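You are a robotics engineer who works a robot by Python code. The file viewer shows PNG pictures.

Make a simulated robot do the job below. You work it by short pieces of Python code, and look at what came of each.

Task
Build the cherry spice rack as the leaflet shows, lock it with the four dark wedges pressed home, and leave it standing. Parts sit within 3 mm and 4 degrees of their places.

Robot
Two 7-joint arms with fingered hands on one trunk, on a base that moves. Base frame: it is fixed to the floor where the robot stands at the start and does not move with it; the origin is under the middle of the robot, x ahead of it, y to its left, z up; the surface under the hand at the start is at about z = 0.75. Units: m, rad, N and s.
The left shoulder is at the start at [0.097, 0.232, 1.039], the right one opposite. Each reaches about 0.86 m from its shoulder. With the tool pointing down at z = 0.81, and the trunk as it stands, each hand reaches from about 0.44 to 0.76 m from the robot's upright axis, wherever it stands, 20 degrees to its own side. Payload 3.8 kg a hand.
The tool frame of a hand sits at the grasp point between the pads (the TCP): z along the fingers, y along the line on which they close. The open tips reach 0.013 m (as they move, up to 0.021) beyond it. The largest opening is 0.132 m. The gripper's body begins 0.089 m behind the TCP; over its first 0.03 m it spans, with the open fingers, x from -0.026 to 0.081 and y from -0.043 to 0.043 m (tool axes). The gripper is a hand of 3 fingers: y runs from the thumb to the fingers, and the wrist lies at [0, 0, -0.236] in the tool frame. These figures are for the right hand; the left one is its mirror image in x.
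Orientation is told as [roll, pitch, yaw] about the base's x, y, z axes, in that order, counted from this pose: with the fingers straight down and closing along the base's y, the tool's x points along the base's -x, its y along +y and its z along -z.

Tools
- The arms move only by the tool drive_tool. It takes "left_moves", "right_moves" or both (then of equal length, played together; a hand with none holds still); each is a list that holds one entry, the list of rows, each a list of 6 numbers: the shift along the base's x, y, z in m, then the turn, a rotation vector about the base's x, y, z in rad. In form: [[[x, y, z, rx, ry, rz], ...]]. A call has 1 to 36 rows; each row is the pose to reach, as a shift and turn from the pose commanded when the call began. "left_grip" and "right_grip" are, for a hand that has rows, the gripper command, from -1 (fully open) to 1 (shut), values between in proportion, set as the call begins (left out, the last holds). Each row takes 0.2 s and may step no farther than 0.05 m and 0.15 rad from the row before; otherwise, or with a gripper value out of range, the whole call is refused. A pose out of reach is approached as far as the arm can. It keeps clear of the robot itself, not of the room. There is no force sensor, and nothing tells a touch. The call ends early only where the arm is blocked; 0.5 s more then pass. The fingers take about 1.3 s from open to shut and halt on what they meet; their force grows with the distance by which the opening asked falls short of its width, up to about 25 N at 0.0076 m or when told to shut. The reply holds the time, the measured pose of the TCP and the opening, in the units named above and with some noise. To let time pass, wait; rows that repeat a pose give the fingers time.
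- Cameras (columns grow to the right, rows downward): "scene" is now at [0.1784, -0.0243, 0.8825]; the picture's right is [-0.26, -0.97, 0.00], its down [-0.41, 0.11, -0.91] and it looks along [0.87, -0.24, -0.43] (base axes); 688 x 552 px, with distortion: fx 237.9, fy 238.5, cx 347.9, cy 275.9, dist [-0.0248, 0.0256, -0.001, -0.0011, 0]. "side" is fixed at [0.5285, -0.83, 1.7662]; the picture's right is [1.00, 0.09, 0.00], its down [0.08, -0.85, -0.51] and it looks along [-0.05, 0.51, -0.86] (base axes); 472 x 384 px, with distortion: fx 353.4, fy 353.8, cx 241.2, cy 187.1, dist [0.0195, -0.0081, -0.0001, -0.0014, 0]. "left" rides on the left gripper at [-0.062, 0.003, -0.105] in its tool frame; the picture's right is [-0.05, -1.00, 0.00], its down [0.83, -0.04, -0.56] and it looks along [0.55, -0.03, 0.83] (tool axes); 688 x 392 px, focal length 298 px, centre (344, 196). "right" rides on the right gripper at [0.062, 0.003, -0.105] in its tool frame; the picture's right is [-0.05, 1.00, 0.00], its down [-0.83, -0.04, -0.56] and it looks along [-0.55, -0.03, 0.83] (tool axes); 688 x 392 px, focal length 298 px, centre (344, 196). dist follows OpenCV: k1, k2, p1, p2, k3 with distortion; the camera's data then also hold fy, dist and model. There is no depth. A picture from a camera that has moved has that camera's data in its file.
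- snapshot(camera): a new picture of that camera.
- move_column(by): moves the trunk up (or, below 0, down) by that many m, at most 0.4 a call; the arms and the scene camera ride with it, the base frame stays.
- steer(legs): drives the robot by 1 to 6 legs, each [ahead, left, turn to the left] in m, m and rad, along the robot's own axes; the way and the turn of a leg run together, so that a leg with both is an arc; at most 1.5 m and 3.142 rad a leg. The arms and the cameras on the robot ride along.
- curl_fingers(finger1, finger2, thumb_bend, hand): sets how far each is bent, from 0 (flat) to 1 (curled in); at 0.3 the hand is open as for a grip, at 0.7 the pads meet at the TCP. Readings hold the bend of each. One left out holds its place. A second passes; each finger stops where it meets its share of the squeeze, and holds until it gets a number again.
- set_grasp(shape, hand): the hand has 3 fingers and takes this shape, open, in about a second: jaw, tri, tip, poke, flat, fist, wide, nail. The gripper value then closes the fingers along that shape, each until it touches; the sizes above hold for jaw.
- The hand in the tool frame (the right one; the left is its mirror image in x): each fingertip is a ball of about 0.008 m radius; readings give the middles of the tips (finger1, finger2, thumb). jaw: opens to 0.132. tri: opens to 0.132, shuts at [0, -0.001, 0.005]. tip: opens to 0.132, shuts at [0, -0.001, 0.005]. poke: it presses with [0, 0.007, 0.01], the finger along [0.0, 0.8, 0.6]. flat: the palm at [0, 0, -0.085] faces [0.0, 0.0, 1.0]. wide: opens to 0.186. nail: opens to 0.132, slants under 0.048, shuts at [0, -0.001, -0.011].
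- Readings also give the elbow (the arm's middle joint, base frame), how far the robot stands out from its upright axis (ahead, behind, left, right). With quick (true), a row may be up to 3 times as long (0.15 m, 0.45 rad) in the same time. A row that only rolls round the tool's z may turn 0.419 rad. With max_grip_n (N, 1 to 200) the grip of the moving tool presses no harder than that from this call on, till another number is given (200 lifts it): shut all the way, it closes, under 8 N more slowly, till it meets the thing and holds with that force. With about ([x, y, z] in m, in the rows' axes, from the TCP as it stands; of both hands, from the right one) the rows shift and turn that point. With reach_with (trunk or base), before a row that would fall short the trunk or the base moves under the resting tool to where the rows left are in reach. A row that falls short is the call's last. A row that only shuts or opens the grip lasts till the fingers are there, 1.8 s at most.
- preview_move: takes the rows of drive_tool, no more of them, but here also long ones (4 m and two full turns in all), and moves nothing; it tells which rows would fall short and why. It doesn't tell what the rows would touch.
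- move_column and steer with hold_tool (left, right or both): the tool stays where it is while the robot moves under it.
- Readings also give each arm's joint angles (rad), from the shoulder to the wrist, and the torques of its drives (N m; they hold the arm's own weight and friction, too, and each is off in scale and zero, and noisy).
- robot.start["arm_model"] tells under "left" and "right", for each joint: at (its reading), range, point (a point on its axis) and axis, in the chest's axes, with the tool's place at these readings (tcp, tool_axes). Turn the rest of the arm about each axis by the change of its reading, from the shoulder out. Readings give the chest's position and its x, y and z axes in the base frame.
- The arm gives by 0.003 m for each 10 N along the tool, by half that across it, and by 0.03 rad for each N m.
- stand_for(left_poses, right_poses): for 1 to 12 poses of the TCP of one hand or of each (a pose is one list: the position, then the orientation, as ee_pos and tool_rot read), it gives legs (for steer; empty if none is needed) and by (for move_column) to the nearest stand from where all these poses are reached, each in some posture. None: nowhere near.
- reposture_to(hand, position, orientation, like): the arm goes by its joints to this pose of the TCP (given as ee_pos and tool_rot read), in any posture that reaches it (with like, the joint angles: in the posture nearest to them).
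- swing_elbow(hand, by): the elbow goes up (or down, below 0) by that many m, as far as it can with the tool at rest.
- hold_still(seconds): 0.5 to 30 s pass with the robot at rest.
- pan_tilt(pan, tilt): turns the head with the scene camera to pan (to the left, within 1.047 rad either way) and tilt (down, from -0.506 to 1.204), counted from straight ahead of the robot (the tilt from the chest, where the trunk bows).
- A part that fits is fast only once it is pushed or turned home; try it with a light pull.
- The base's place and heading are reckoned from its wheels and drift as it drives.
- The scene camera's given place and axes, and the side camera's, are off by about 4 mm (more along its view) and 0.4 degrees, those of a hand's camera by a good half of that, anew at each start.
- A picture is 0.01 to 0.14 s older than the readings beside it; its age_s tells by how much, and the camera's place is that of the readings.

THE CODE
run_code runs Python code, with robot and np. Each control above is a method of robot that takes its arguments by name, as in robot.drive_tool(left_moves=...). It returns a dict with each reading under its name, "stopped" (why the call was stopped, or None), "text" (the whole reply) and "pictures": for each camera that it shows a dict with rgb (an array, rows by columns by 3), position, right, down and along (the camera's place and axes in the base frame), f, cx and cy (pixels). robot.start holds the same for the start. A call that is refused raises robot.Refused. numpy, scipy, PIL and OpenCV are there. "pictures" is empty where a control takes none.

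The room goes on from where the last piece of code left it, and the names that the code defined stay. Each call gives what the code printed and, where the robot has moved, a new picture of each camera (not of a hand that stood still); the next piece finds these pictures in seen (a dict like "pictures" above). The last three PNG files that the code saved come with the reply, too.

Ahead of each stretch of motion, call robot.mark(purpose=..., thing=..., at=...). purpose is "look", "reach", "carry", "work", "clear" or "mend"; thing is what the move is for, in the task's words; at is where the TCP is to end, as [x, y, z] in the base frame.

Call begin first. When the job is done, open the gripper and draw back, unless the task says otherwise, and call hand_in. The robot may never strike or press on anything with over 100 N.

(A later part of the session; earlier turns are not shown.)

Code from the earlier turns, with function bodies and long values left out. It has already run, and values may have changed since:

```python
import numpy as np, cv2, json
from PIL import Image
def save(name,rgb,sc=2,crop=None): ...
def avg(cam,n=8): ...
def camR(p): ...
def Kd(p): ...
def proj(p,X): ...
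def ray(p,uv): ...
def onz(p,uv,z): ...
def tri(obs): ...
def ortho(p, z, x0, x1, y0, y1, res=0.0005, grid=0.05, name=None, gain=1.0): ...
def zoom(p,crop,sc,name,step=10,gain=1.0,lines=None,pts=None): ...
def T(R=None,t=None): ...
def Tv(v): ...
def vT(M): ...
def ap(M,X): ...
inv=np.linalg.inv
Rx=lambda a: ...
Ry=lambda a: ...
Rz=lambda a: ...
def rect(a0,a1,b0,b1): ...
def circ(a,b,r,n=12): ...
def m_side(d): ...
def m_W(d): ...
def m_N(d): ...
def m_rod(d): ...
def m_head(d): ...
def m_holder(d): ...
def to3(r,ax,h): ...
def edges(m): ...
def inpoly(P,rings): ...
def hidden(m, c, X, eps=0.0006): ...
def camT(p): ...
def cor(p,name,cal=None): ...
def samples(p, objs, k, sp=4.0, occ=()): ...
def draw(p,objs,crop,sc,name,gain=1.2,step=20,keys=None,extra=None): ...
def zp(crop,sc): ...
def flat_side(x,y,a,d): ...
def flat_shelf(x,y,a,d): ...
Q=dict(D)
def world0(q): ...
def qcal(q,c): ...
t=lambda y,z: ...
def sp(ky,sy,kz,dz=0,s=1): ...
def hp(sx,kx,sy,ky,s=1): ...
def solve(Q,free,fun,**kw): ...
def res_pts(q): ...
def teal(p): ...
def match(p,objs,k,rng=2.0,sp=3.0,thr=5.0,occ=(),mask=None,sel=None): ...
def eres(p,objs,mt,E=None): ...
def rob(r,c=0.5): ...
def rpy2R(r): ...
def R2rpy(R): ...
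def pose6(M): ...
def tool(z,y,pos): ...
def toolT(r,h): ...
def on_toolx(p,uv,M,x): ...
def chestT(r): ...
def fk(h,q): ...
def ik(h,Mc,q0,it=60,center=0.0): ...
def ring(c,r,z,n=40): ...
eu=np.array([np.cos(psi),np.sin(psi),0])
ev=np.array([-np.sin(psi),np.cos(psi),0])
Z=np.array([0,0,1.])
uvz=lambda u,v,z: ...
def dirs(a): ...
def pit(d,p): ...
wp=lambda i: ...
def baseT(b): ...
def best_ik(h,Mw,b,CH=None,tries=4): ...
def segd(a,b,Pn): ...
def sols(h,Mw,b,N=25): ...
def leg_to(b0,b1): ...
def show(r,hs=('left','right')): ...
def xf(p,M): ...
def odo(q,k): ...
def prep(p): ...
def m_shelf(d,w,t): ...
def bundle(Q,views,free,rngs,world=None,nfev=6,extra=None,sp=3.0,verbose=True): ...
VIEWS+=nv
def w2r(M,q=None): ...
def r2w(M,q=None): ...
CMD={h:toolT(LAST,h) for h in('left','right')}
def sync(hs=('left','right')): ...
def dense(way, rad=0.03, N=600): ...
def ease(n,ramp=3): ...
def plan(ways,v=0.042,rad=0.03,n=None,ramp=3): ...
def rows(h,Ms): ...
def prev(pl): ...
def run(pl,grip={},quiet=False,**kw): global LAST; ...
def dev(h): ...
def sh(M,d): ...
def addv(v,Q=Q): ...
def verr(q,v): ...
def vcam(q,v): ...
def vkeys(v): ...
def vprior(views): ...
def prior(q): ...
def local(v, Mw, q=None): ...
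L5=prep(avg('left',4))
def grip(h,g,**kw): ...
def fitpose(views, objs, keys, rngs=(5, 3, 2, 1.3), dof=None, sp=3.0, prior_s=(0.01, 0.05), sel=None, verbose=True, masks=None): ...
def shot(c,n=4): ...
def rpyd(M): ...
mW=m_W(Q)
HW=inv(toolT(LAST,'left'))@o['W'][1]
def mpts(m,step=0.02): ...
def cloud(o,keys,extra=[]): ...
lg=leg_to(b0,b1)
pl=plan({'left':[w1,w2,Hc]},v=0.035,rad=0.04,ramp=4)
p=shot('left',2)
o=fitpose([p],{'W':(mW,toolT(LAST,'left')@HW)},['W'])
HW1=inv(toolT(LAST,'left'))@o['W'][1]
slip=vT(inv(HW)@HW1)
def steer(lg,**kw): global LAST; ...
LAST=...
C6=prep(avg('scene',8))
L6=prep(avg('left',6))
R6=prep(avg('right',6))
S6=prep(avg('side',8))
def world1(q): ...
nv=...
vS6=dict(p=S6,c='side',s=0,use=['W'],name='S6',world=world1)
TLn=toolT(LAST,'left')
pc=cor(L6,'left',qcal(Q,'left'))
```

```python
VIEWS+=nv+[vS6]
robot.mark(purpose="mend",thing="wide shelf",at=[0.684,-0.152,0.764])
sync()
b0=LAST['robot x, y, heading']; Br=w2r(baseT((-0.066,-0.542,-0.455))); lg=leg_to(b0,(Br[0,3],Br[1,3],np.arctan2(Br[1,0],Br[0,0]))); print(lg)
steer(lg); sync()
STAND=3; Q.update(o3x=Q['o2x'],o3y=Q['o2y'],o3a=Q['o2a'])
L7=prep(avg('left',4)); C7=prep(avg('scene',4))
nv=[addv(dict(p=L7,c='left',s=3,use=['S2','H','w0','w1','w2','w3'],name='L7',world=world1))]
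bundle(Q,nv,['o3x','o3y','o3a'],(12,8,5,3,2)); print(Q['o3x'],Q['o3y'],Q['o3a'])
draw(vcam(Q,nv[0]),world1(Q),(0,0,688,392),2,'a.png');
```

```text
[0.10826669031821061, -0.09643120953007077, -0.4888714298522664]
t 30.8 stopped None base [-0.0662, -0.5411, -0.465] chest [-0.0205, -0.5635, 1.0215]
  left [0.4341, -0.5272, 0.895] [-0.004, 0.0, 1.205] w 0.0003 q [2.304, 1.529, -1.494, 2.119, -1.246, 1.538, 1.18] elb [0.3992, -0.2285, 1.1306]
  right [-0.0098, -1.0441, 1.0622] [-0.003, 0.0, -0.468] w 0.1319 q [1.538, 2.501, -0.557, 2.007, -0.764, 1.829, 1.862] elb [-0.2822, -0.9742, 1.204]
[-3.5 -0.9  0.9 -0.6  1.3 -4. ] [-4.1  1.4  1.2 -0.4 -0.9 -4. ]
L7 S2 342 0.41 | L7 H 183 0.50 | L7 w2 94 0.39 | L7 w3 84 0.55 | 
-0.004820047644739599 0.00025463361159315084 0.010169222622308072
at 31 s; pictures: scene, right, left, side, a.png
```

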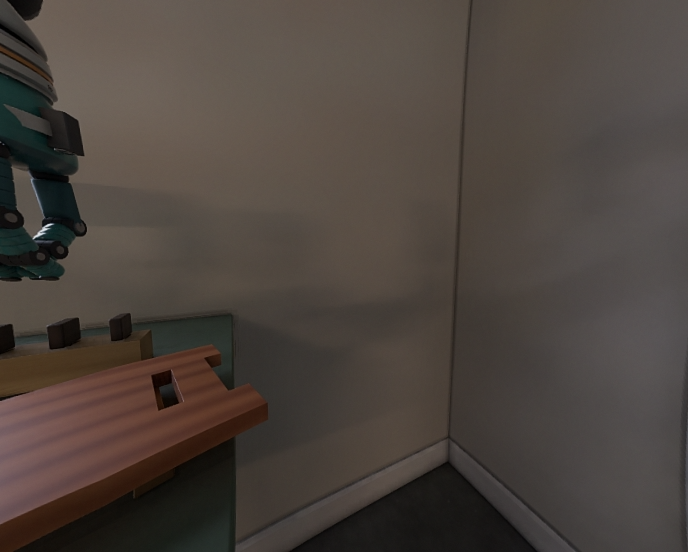

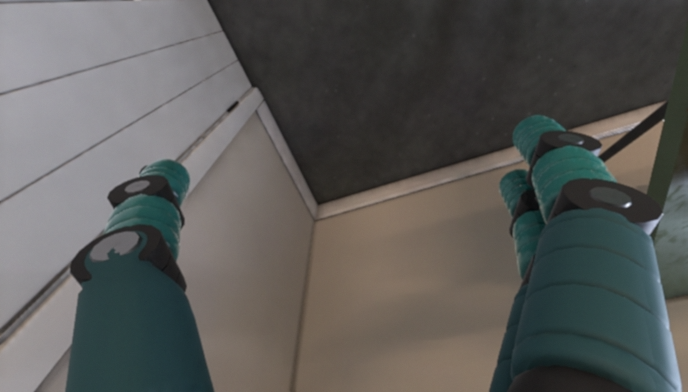

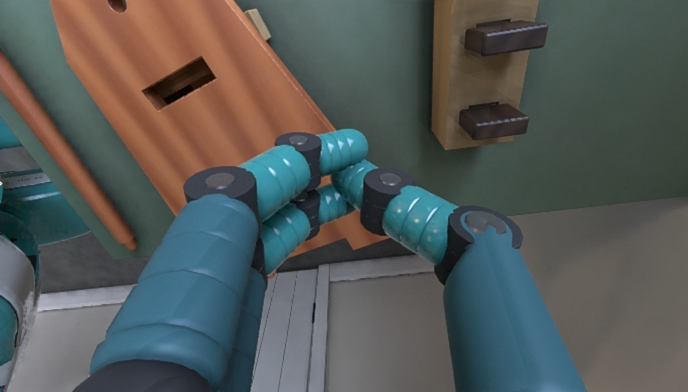

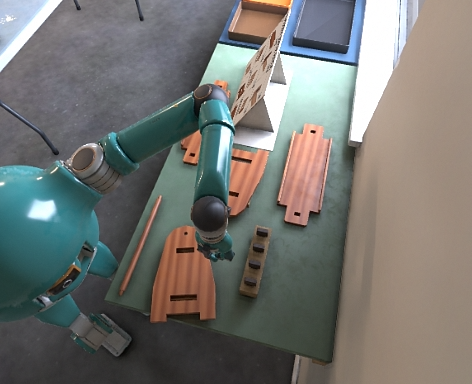

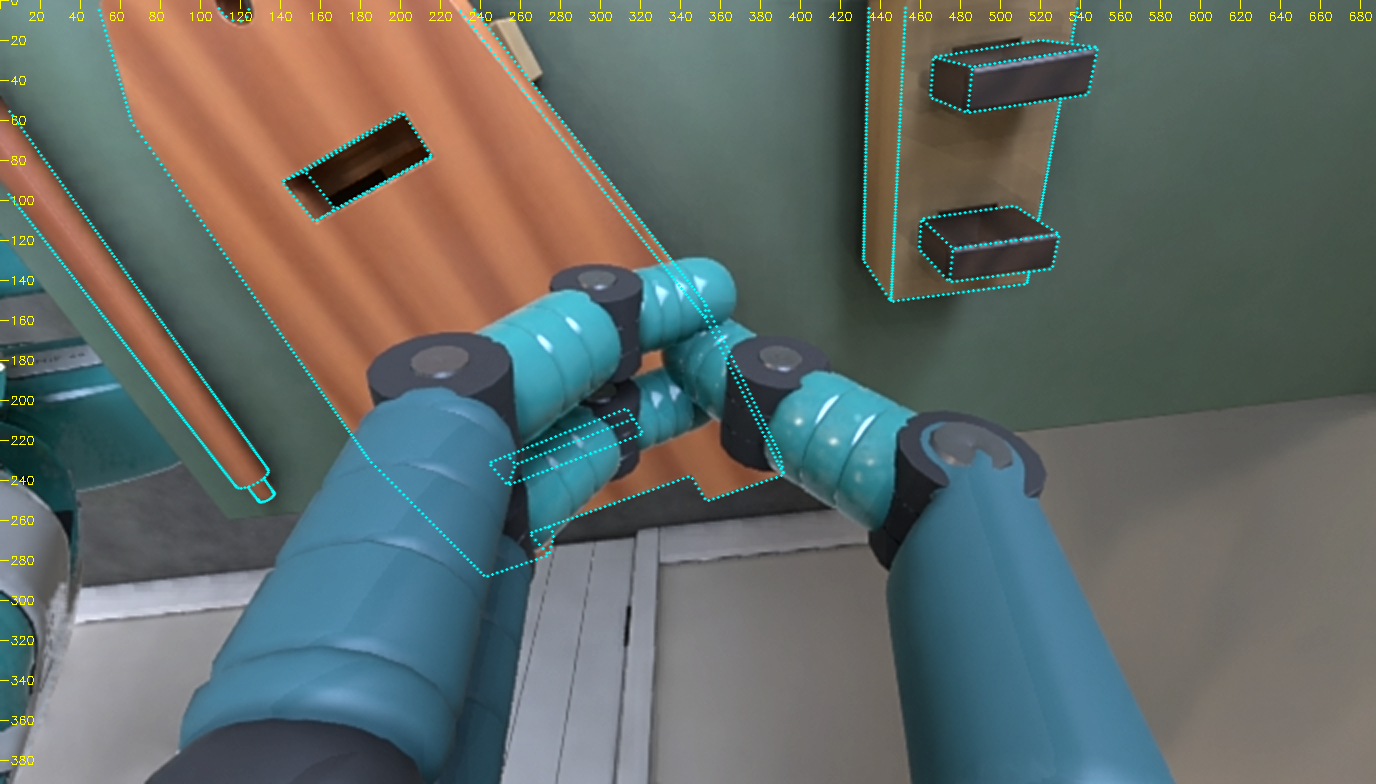

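```python
VIEWS+=nv
Wr=w2r(world1(Q)['W'][1]); eW,nW=dirs(np.arctan2(Wr[1,0],Wr[0,0]))
gW=tool(-Z,-nW,[Wr[0,3],Wr[1,3],Q['zt']+0.013])
pre=sh(gW,0.065*Z)
pl=plan({'left':[sh(pre,0.04*Z-0.08*ev-0.04*eu),pre]},rad=0.06)
run(pl,grip={'left':-0.74})
L8=prep(avg('left',4)); v8=addv(dict(p=L8,c='left',s=3,use=['W','S1','H'],name='L8',world=world1))
bundle(Q,[v8],vkeys(v8),(5,3,2,1.3),extra=vprior([v8])); print(verr(Q,v8))
p=cor(L8,'left',qcal(Q,'left')); o=fitpose([p],{'W':(mW,local(v8,world1(Q)['W'][1]))},['W'],dof=[[.01,.01,.002,.003,.003,.05]]); Wr=o['W'][1]; print(Wr[:3,3],rpyd(Wr),LAST['left_fingertips'])
draw(p,o,(0,0,688,392),2,'a.png');
```

```text
t 34.1 stopped None base [-0.066, -0.5415, -0.465] chest [-0.0212, -0.564, 1.0252]
  left [0.6889, -0.1589, 0.8288] [-0.001, 0.004, 1.396] w 0.1605 q [1.883, 1.611, -1.604, 0.702, -1.19, 1.499, -0.202] elb [0.3916, -0.1943, 1.0775]
  off left [ 1.4 -1.3  0.  -4.1 -0.3 -3.6]
L8 W 1022 0.36 | L8 S1 134 0.49 | L8 H 79 0.19 | 
[-0.0004 -0.0001 -0.0009  0.0004  0.0009  0.0002]
 fit 0:W n1019 0.32  dx [ 0.8 -0.   0.1  0.1  0.  -0.8]
[ 0.6878 -0.1574  0.7577] [ 0.05  0.02 80.13] [[-0.0125, 0.0896, -0.0042], [0.0121, 0.0876, -0.0048], [0.0001, -0.0908, -0.0051]]
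at 34 s; pictures: scene, left, side, a.png
```

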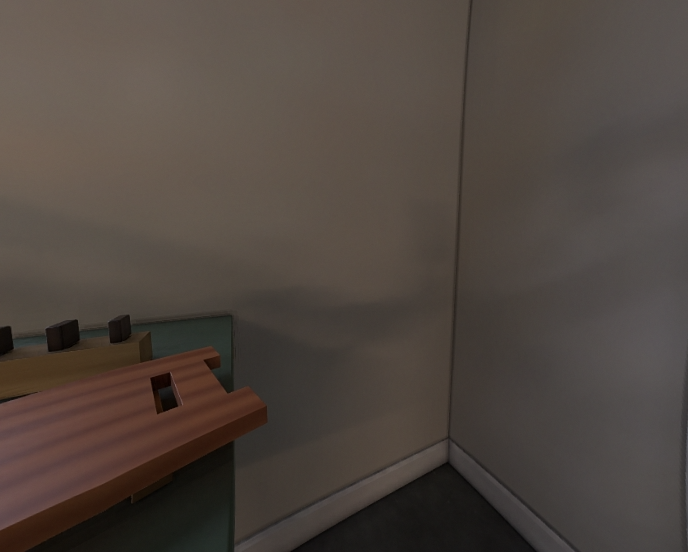

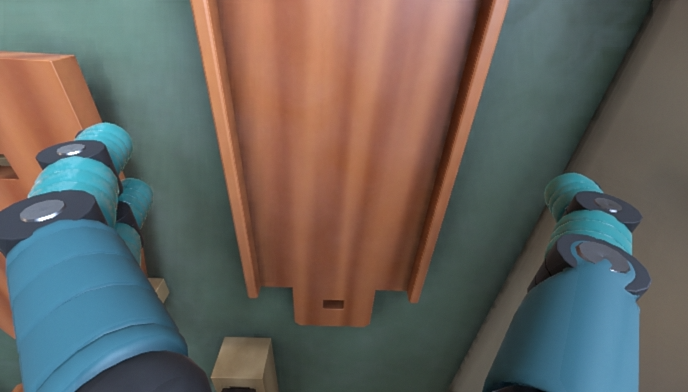

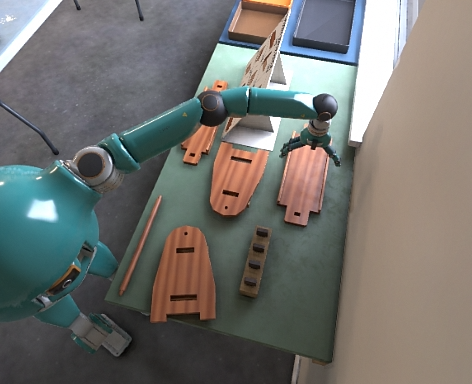

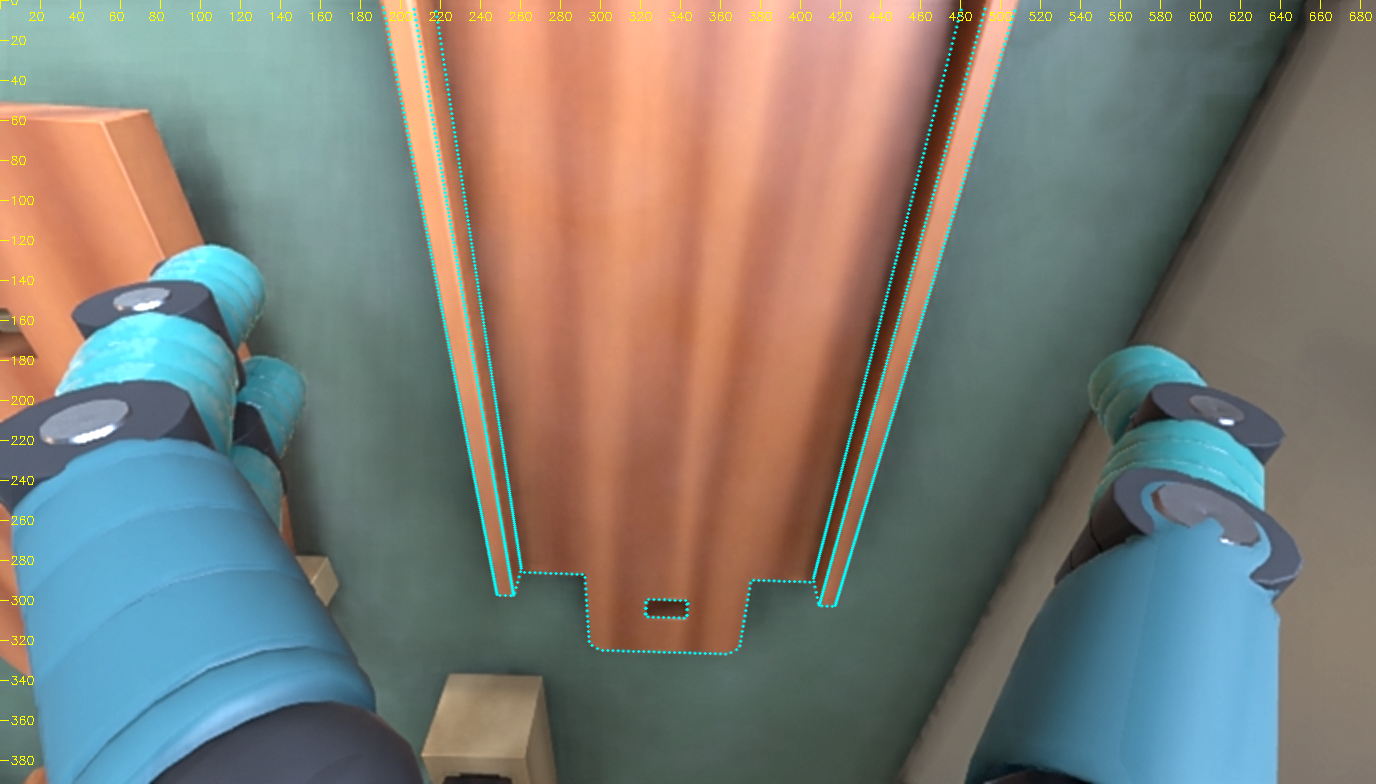

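```python
eW,nW=dirs(np.arctan2(Wr[1,0],Wr[0,0]))
gW=tool(-Z,-nW,[Wr[0,3]-0.0005,Wr[1,3]+0.0007,0.7635])
run(plan({'left':[gW]},v=0.025))
L9=prep(avg('left',3))
grip('left',1.0); print(LAST['left_joint torques'])
pA=shot('left'); o=fitpose([pA],{'W':(mW,Wr)},['W']); HW0=inv(toolT(LAST,'left'))@o['W'][1]; print(o['W'][1][:3,3],rpyd(o['W'][1]),HW0[:3,3])
im1=zoom(pA,(40,90,260,260),4,None,step=20); im2=zoom(pA,(440,130,660,300),4,None,step=20); Image.fromarray(np.hstack([im1,im2])).save('a.png')
```

```text
t 35.4 stopped None base [-0.066, -0.5415, -0.465] chest [-0.0211, -0.5641, 1.0252]
  left [0.6877, -0.1576, 0.7633] [-0.003, 0.002, 1.396] w 0.1605 q [1.714, 1.573, -1.597, 0.716, -1.101, 1.353, -0.211] elb [0.3965, -0.1939, 1.0508]
  off left [ 0.4 -0.9 -0.2 -2.5 -2.6 -2.4]
t 36.6 stopped None base [-0.066, -0.5415, -0.465] chest [-0.0215, -0.5641, 1.0252]
  left [0.6878, -0.1578, 0.7645] [0.0, 0.002, 1.396] w 0.1458 q [1.716, 1.573, -1.597, 0.714, -1.101, 1.356, -0.213] elb [0.3965, -0.1939, 1.0508]
  off left [ 0.5 -1.1  1.  -2.   0.3 -2.5]
  tips [[-0.0116, 0.0792, 0.0024], [0.0121, 0.0807, 0.0019], [0.0001, -0.0799, 0.0014]] [0.24, 0.24, 0.22]
[9.34, 6.83, 3.48, -2.18, -0.08, -0.36, 0.0]
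 fit 0:W n1065 0.28  dx [ -0.1   0.4  -0.7 -11.5  -4.    3.3]
[ 0.6874 -0.1575  0.757 ] [-0.61 -0.2  80.32] [-0.0003  0.0005  0.0075]
at 37 s; pictures: scene, left, side, a.png
```

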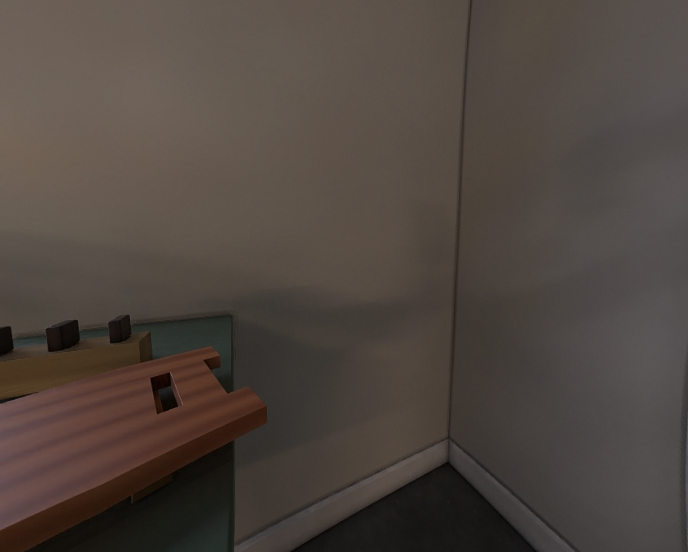

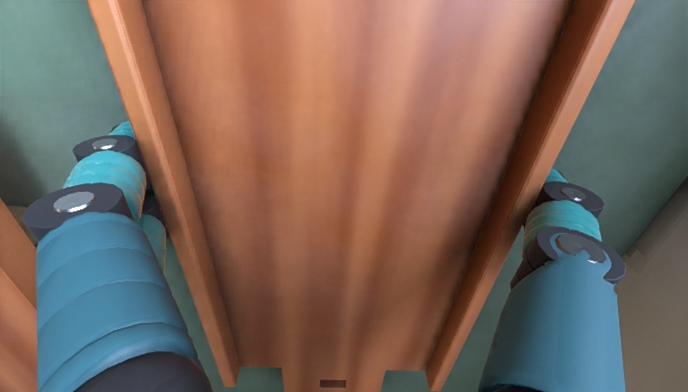

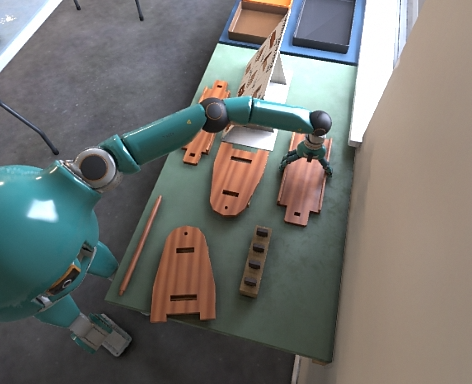

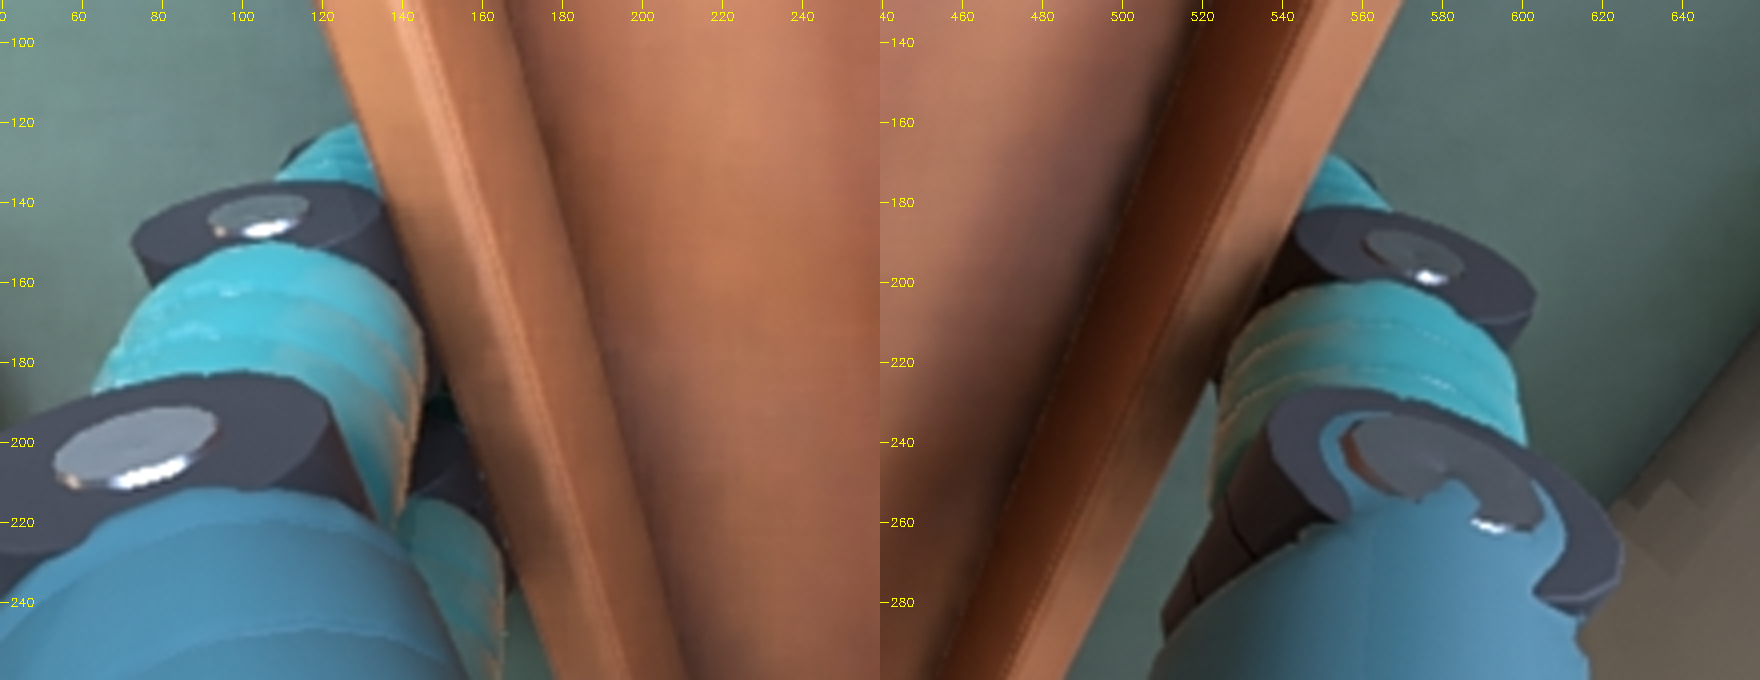

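```python
def inhand(h,m,H0,n=3,name='X',**kw):
    p=shot(h,n); o=fitpose([p],{name:(m,toolT(LAST,h)@H0)},[name],**kw); H=inv(toolT(LAST,h))@o[name][1]
    print('  slip',(vT(inv(H0)@H)*1000).round(1),'w',LAST[h+'_grip_width'],'tips',LAST[h+'_fingertips']); return H,p
robot.mark(purpose="carry",thing="wide shelf",at=[0.315,-0.36,0.82])
run(plan({'left':[sh(CMD['left'],0.012*Z)]},v=0.005)); print(LAST['left_joint torques'])
HW,pB=inhand('left',mW,HW0)
Image.fromarray(np.vstack([pA['rgb'],pB['rgb']])).save('a.png')
```

```text
t 37.9 stopped None base [-0.066, -0.5415, -0.465] chest [-0.0209, -0.5639, 1.0251]
  left [0.6892, -0.1574, 0.7742] [-0.003, 0.002, 1.396] w 0.1406 q [1.738, 1.585, -1.592, 0.721, -1.119, 1.377, -0.208] elb [0.3929, -0.1922, 1.0542]
  off left [ 1.9 -0.7 -1.3 -2.5 -2.6 -2.4]
[9.23, 8.0, 4.88, -3.57, -0.07, -0.15, -0.05]
 fit 0:X n494 0.34  dx [  6.5   1.1   1.8 -21.9   7.6  -6.6]
  slip [  6.5   1.1   1.8 -21.9   7.6  -6.6] w 0.1406 tips [[-0.0117, 0.0766, 0.0039], [0.0117, 0.0775, 0.0028], [-0.0002, -0.0768, 0.0016]]
at 38 s; pictures: scene, left, side, a.png
```

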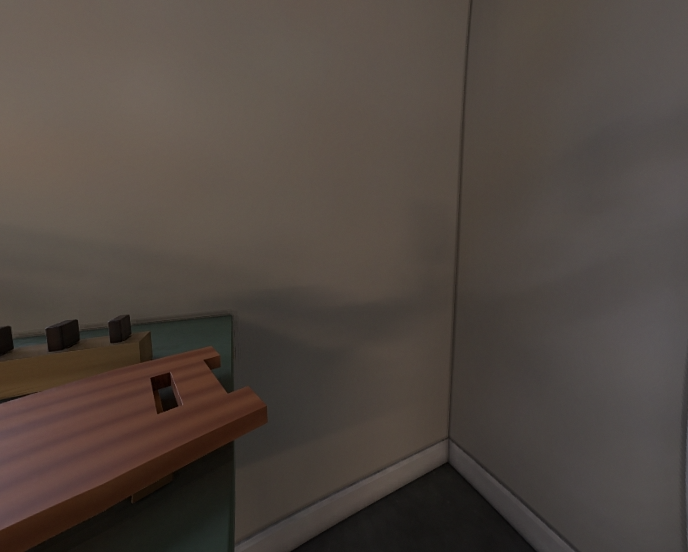

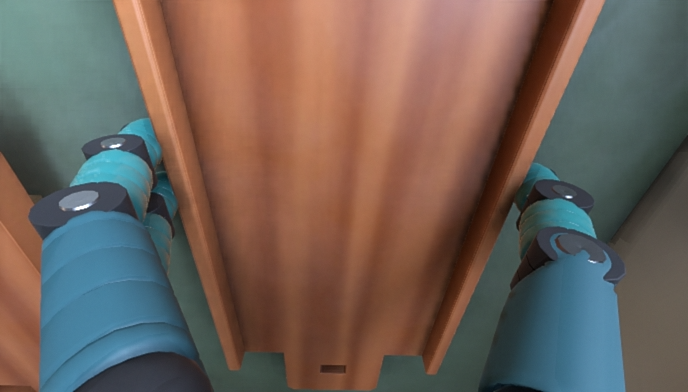

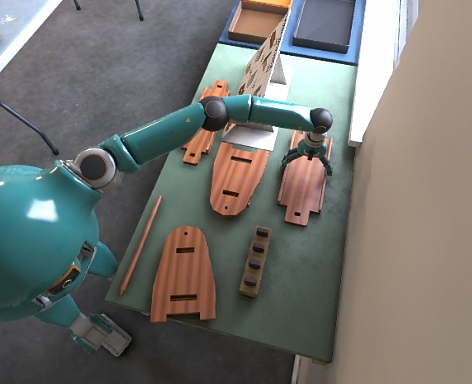

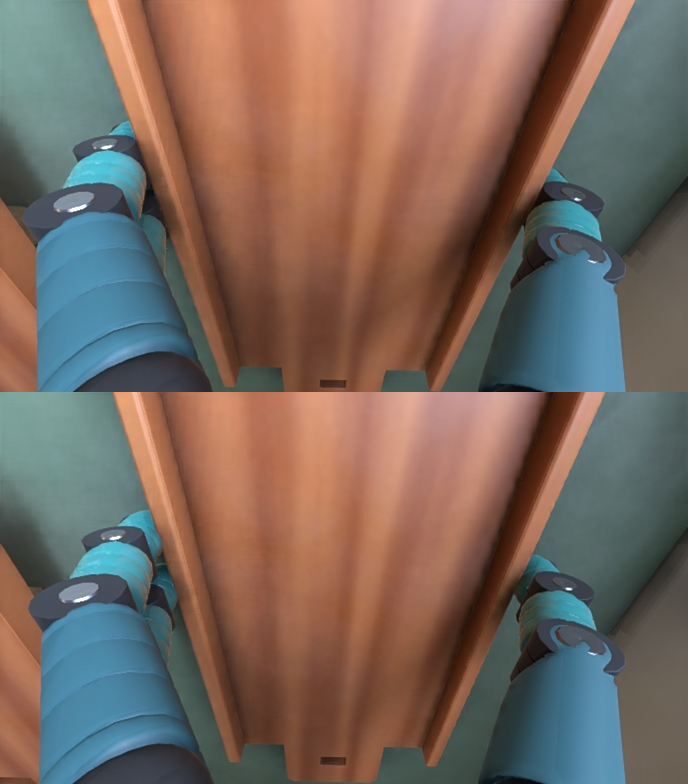

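```python
o=fitpose([pB],{'W':(mW,Wr)},['W'],rngs=(8,5,3,2,1.3)); print(o['W'][1][:3,3],rpyd(o['W'][1])); HW=inv(toolT(LAST,'left'))@o['W'][1]; print(HW)
im1=zoom(pB,(40,90,260,260),4,None,step=20); im2=zoom(pB,(440,130,660,300),4,None,step=20); Image.fromarray(np.hstack([im1,im2])).save('a.png')
S9=avg('side',8)
Image.fromarray(np.hstack([zoom(S6,(265,110,350,235),7,None),zoom(S9,(265,110,350,235),7,None)])).save('b.png')
print(LAST['text'])
```

```text
fit 0:W n1139 0.32  dx [ 0.3 -0.8  1.2 -1.4  3.  -1.7]
[ 0.6886 -0.1573  0.7589] [-0.03  0.2  80.03]
[[-1.      0.0007 -0.0014 -0.    ]
 [ 0.0007  1.     -0.0025  0.0007]
 [ 0.0014 -0.0025 -1.      0.0153]
 [ 0.      0.      0.      1.    ]]
time_s: 37.9
left_ee_pos: [0.6892, -0.1574, 0.7742]
left_tool_rot: [-0.003, 0.002, 1.396]
left_grip_width: 0.1406
left_shape: wide
left_bend: [0.27, 0.27, 0.29]
left_fingertips: [[-0.0117, 0.0766, 0.0039], [0.0117, 0.0775, 0.0028], [-0.0002, -0.0768, 0.0016]]
left_joint angles: [1.738, 1.585, -1.592, 0.721, -1.119, 1.377, -0.208]
left_joint torques: [9.23, 8.0, 4.88, -3.57, -0.07, -0.15, -0.05]
left_elbow: [0.3929, -0.1922, 1.0542]
right_ee_pos: [-0.0109, -1.0443, 1.0624]
right_tool_rot: [-0.003, 0.0, -0.468]
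right_grip_width: 0.1319
right_shape: jaw
right_bend: [0.3, 0.3, 0.3]
right_fingertips: [[0.0123, 0.0744, 0.0054], [-0.0127, 0.0746, 0.0054], [0.0002, -0.0753, 0.0045]]
right_joint angles: [1.538, 2.499, -0.564, 2.014, -0.768, 1.822, 1.862]
right_joint torques: [0.85, 5.71, 3.31, -3.34, 0.0, 0.05, -0.01]
right_elbow: [-0.2842, -0.9766, 1.2033]
left joints allow a turn about the tool's z of: [2.793, -3.142]
trunk travel left (down, up): [-0.322, 0.16]
robot x, y, heading: [-0.066, -0.5415, -0.465]
stands out: [0.587, 0.284, 0.769, 0.561]
chest position: [-0.0209, -0.5639, 1.0251]
chest axes: [[0.7646, -0.3878, -0.5148], [0.4522, 0.8919, -0.0002], [0.4592, -0.2327, 0.8573]]
head pan, tilt: [-0.15, 0.099]
at 38 s; pictures: a.png, b.png
```

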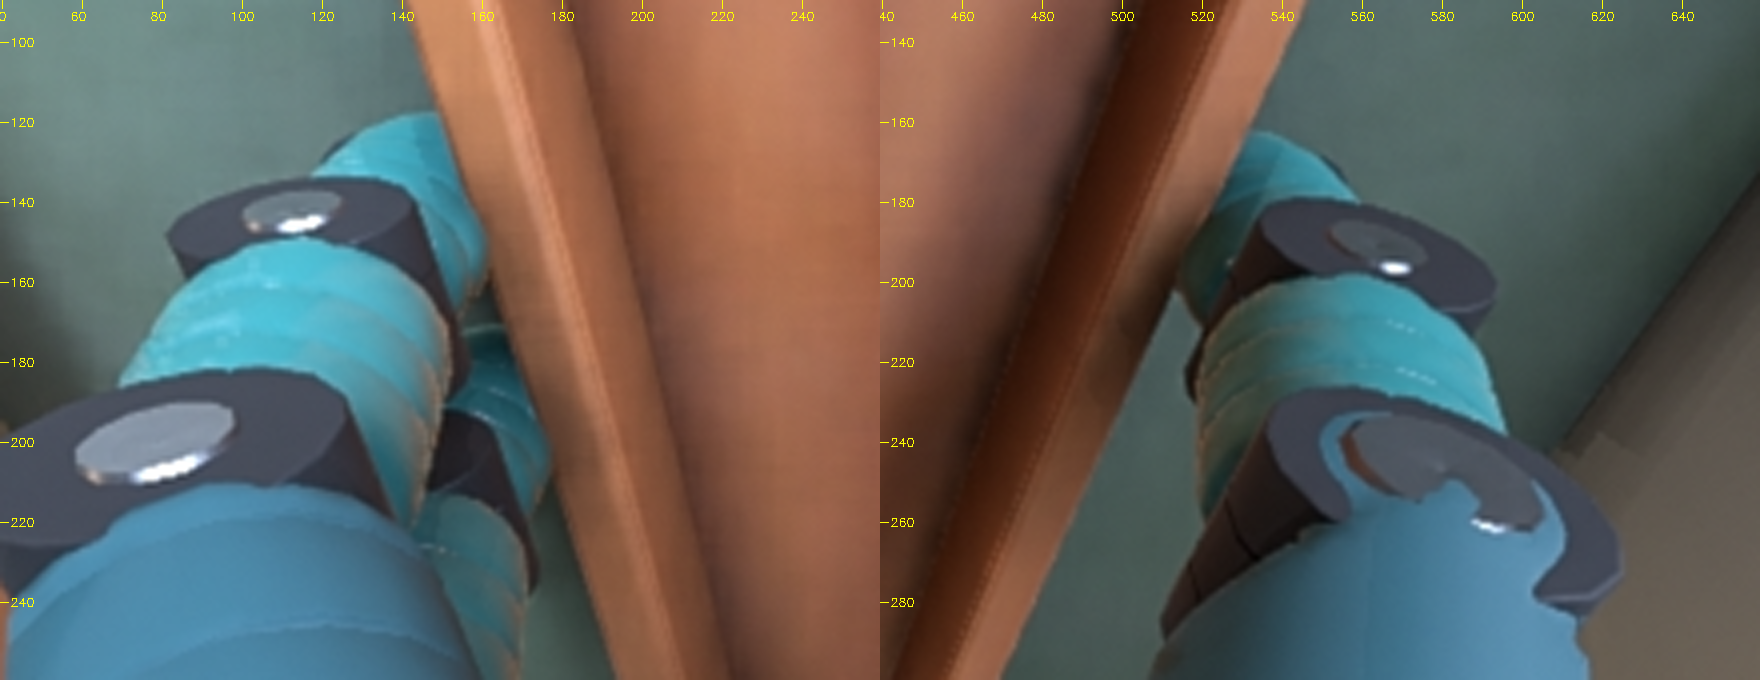

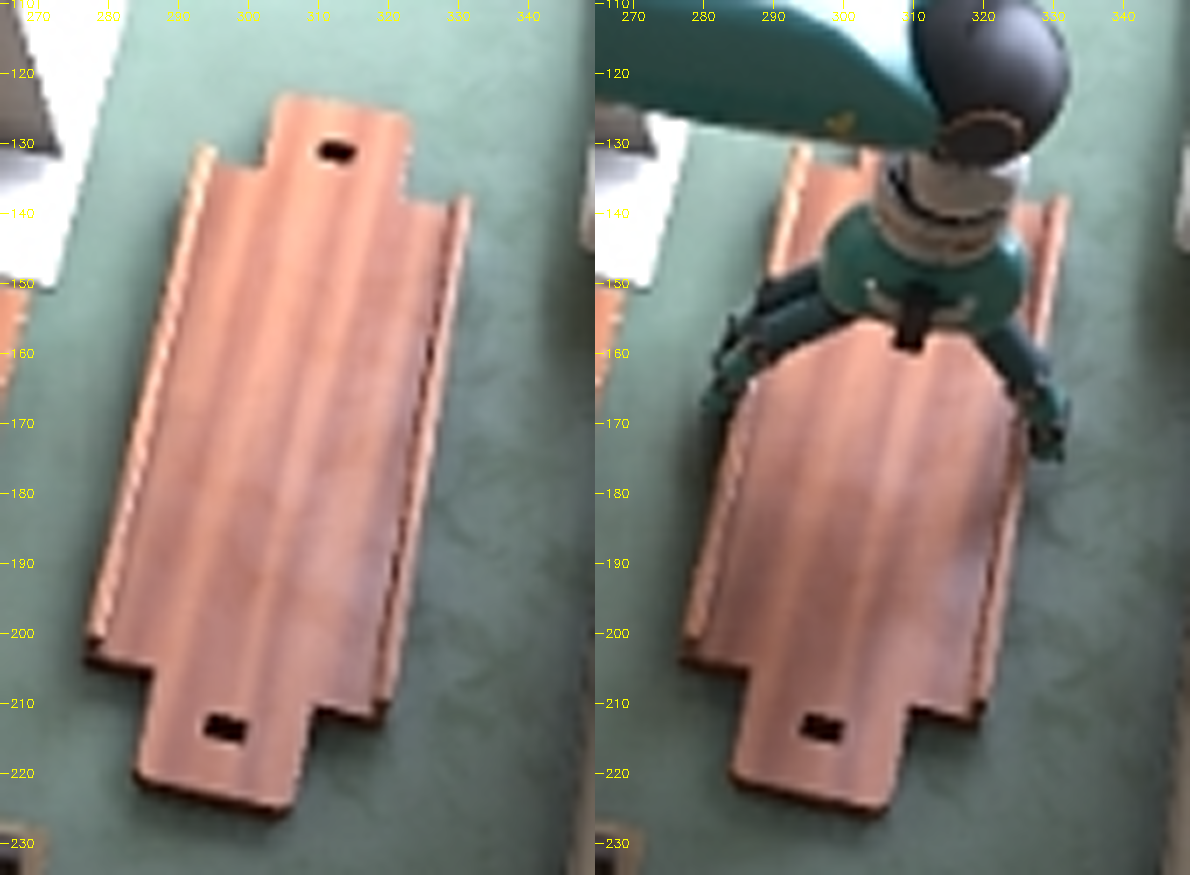

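```python
run(plan({'left':[sh(CMD['left'],0.005*Z)]},n=4),grip={'left':1.0}); print(LAST['left_joint torques'])
HW2,pC=inhand('left',mW,HW,rngs=(8,5,3,2,1.3))
```

```text
t 39.2 stopped None base [-0.066, -0.5415, -0.465] chest [-0.0207, -0.5638, 1.0251]
  left [0.6895, -0.1577, 0.7777] [-0.001, 0.002, 1.396] w 0.1356 q [1.745, 1.587, -1.59, 0.717, -1.124, 1.386, -0.208] elb [0.3911, -0.1988, 1.0577]
  off left [ 2.2 -1.  -2.8 -2.1 -0.6 -2.5]
[10.79, 8.9, 4.6, -3.0, 0.01, -0.03, -0.01]
 fit 0:X n1029 0.22  dx [ -0.2  -0.2  -1.5  -5.7 -17.    2.7]
  slip [ -0.2  -0.2  -1.5  -5.7 -17.    2.7] w 0.1356 tips [[-0.0122, 0.0764, 0.0028], [0.0111, 0.0768, 0.002], [0.0004, -0.0767, 0.0026]]
at 39 s; pictures: scene, left, side
```

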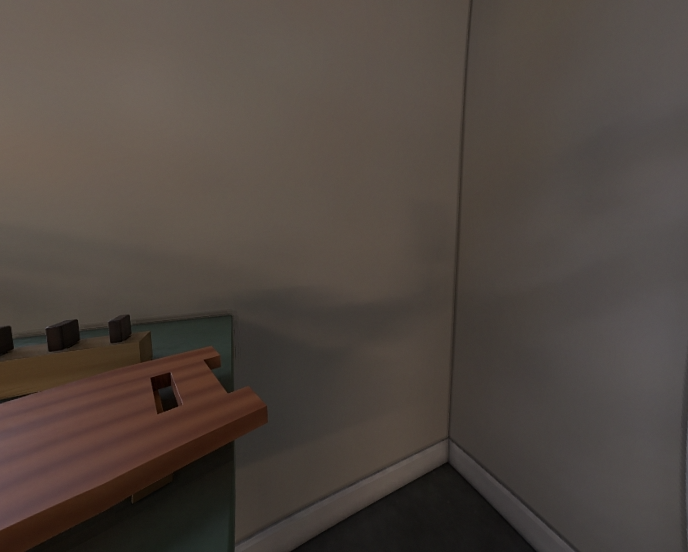

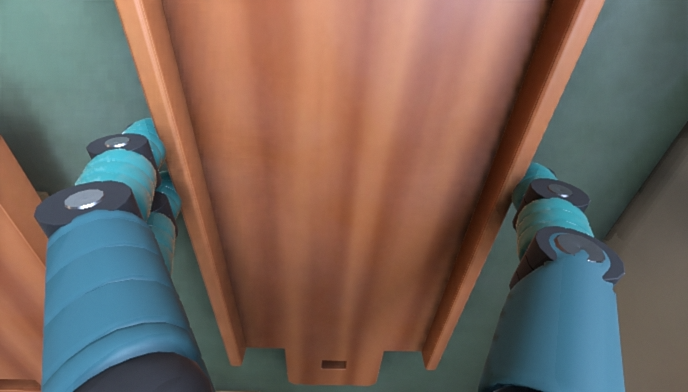

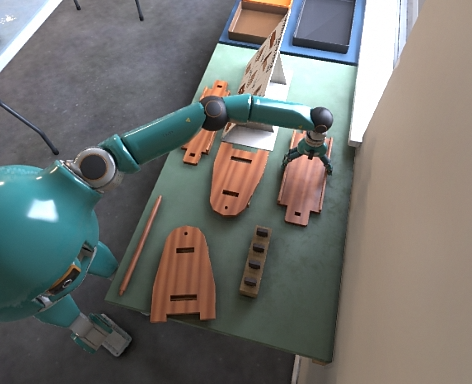

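```python
def wrench(h,r=None):
    r=r or LAST; q=r[h+'_joint angles']; M,P,Ax=fk(h,q); C=chestT(r); P=ap(C,P); Ax=Ax@C[:3,:3].T; t_=ap(C,M[:3,3])
    return np.r_[np.cross(Ax,t_-P).T,Ax.T]
print('torque per N down',wrench('left')[2])
LAST=robot.hold_still(seconds=1.5); print(dev('left'),LAST['left_joint torques'])
HW3,pD=inhand('left',mW,HW2,rngs=(8,5,3,2,1.3)); M=toolT(LAST,'left')@HW3; print(M[:3,3],rpyd(M))
im1=zoom(pD,(40,90,260,260),4,None,step=20); im2=zoom(pD,(440,130,660,300),4,None,step=20); Image.fromarray(np.hstack([im1,im2])).save('a.png')
```

```text
torque per N down [ 0.3339  0.2672  0.1806 -0.1313  0.0004 -0.0003 -0.    ]
[ 2.2 -1.1 -2.9 -2.1 -0.6 -2.5] [10.46, 8.64, 4.82, -2.87, -0.06, -0.05, -0.03]
 fit 0:X n1090 0.27  dx [ 1.   0.3 -0.5 -2.3 11.5 -2.7]
  slip [ 1.   0.3 -0.5 -2.3 11.5 -2.7] w 0.1346 tips [[-0.0117, 0.0765, 0.0026], [0.0111, 0.0768, 0.002], [0.0004, -0.0767, 0.0026]]
[ 0.6889 -0.1569  0.7603] [-0.38 -0.12 80.02]
at 41 s; pictures: scene, side, a.png
```

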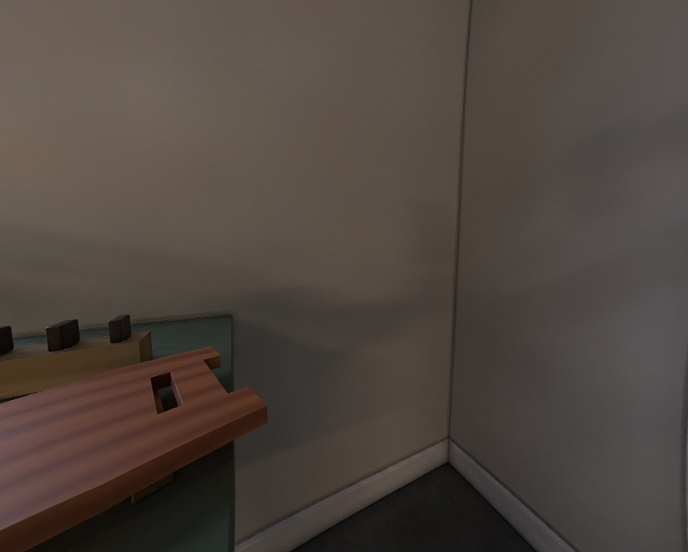

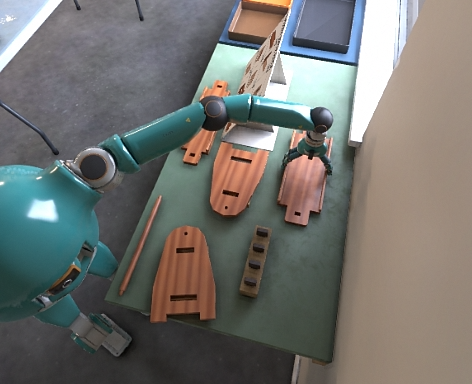

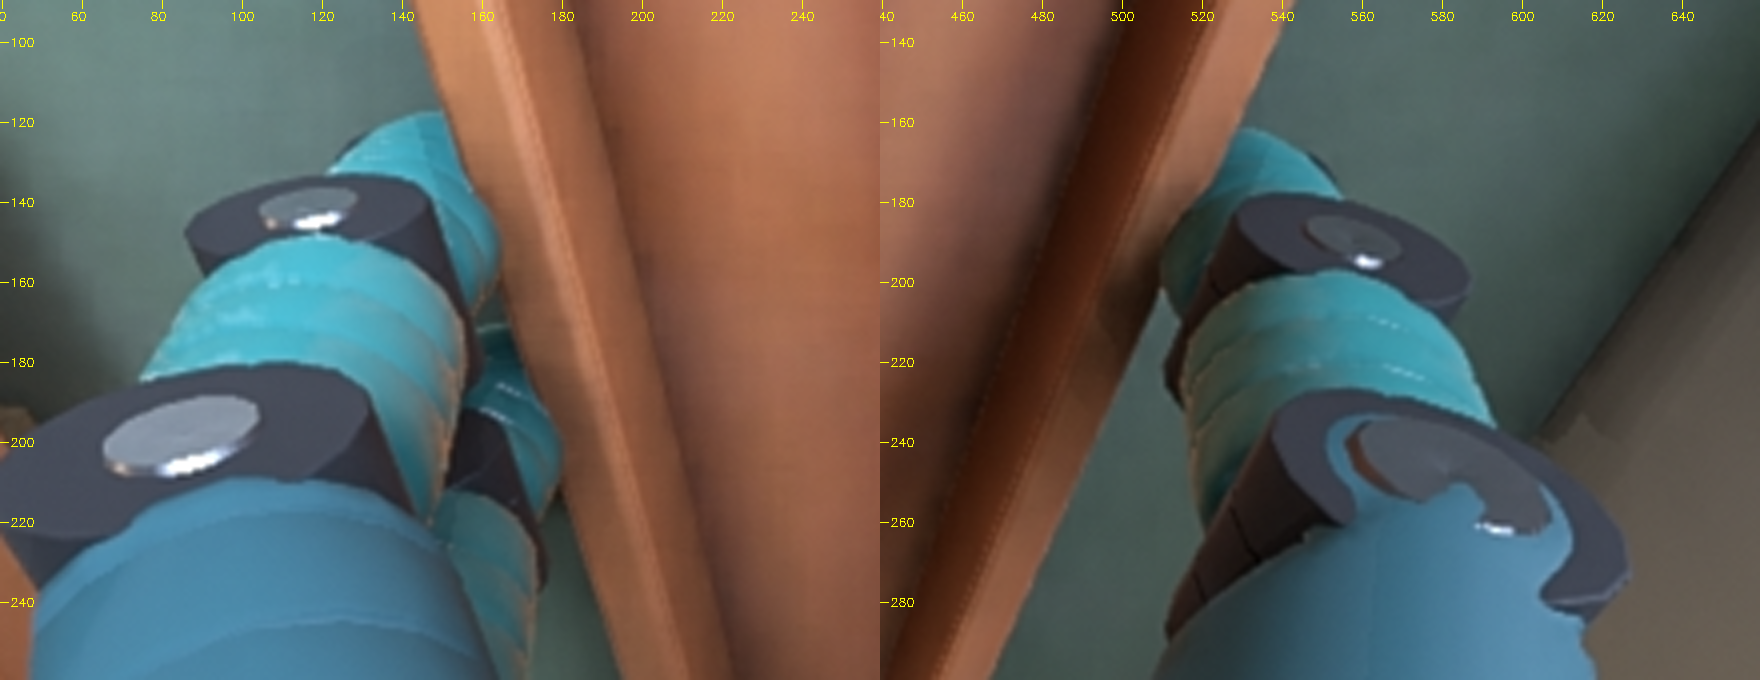

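```python
robot.mark(purpose="mend",thing="wide shelf",at=[0.688,-0.157,0.770])
run(plan({'left':[sh(CMD['left'],-0.0105*Z)]},n=4)); print(LAST['left_joint torques'])
HW4,pE=inhand('left',mW,HW3,rngs=(8,5,3,2,1.3)); M=toolT(LAST,'left')@HW4; print(M[:3,3],rpyd(M),HW4[:3,3],LAST['left_bend'])
```

```text
t 41.5 stopped None base [-0.066, -0.5415, -0.465] chest [-0.0208, -0.5651, 1.023]
  left [0.6889, -0.1594, 0.7758] [-0.007, 0.004, 1.399] w 0.1347 q [1.799, 1.585, -1.693, 0.717, -1.072, 1.361, -0.216] elb [0.395, -0.1977, 1.055]
  off left [ 1.6 -2.7  5.8 -5.1 -6.2  0.6]
[5.61, 4.71, 2.5, -1.29, 0.06, -0.19, -0.05]
 fit 0:X n1113 0.28  dx [ 1.5  0.5 -0.7  9.3  2.7 -1.1]
  slip [ 1.5  0.5 -0.7  9.3  2.7 -1.1] w 0.1347 tips [[-0.0117, 0.0765, 0.0026], [0.0111, 0.0768, 0.002], [0.0004, -0.0767, 0.0026]]
[ 0.6882 -0.1569  0.7578] [-0.19  0.15 80.13] [-0.0024  0.0012  0.018 ] [0.27, 0.28, 0.31]
at 42 s; pictures: scene, left, side
```

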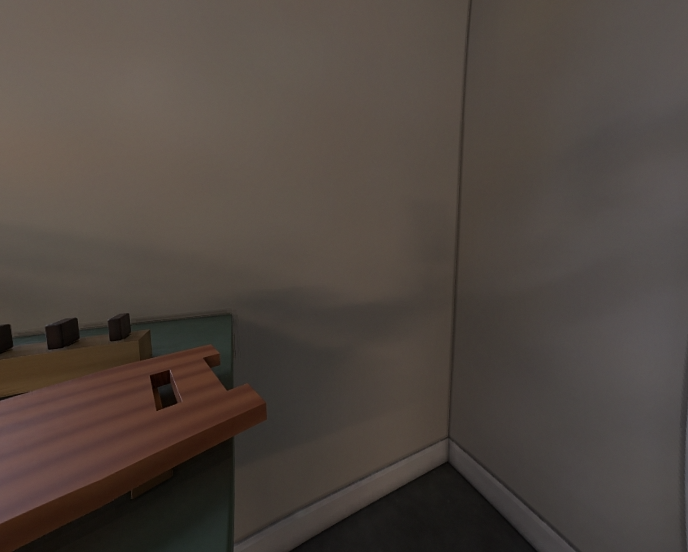

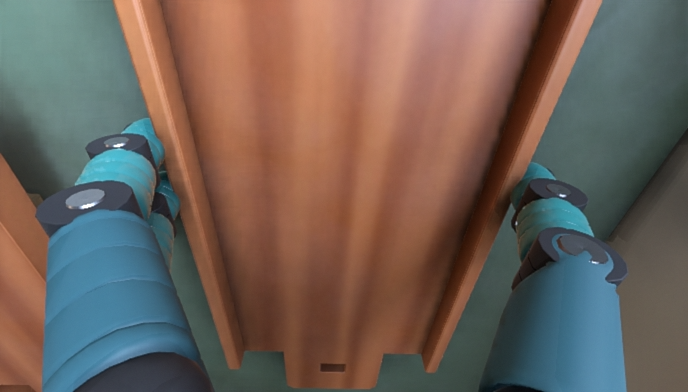

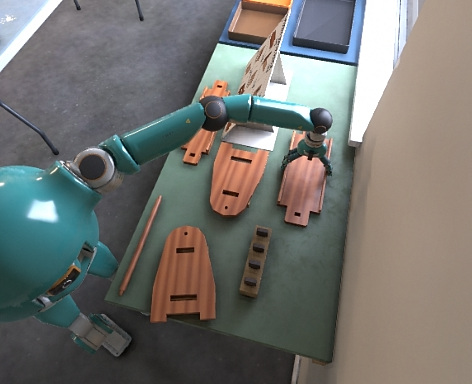

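```python
run(plan({'left':[sh(CMD['left'],-0.007*Z)]},n=3)); print(LAST['left_joint torques'])
HW5,pF=inhand('left',mW,HW4,rngs=(8,5,3,2,1.3)); M=toolT(LAST,'left')@HW5; print(M[:3,3],rpyd(M),HW5[:3,3],LAST['left_bend'])
```

```text
t 42.4 stopped None base [-0.066, -0.5415, -0.465] chest [-0.0215, -0.5664, 1.0221]
  left [0.6882, -0.1587, 0.7736] [-0.007, 0.004, 1.4] w 0.1348 q [1.792, 1.578, -1.689, 0.705, -1.066, 1.361, -0.223] elb [0.3957, -0.198, 1.0554]
  off left [ 0.9 -2.  10.6 -5.1 -6.2  1.6]
[2.54, 2.67, 0.13, 0.18, -0.23, -0.32, 0.11]
 fit 0:X n1103 0.30  dx [-1.  -1.9  1.9  2.8 -0.6  1.1]
  slip [-1.  -1.9  1.9  2.8 -0.6  1.1] w 0.1348 tips [[-0.0117, 0.0765, 0.0026], [0.0111, 0.0768, 0.002], [0.0004, -0.0767, 0.0026]]
[ 0.6892 -0.1576  0.7575] [-0.03  0.11 80.25] [-0.0014 -0.0007  0.0161] [0.28, 0.28, 0.31]
at 42 s; pictures: scene, side
```

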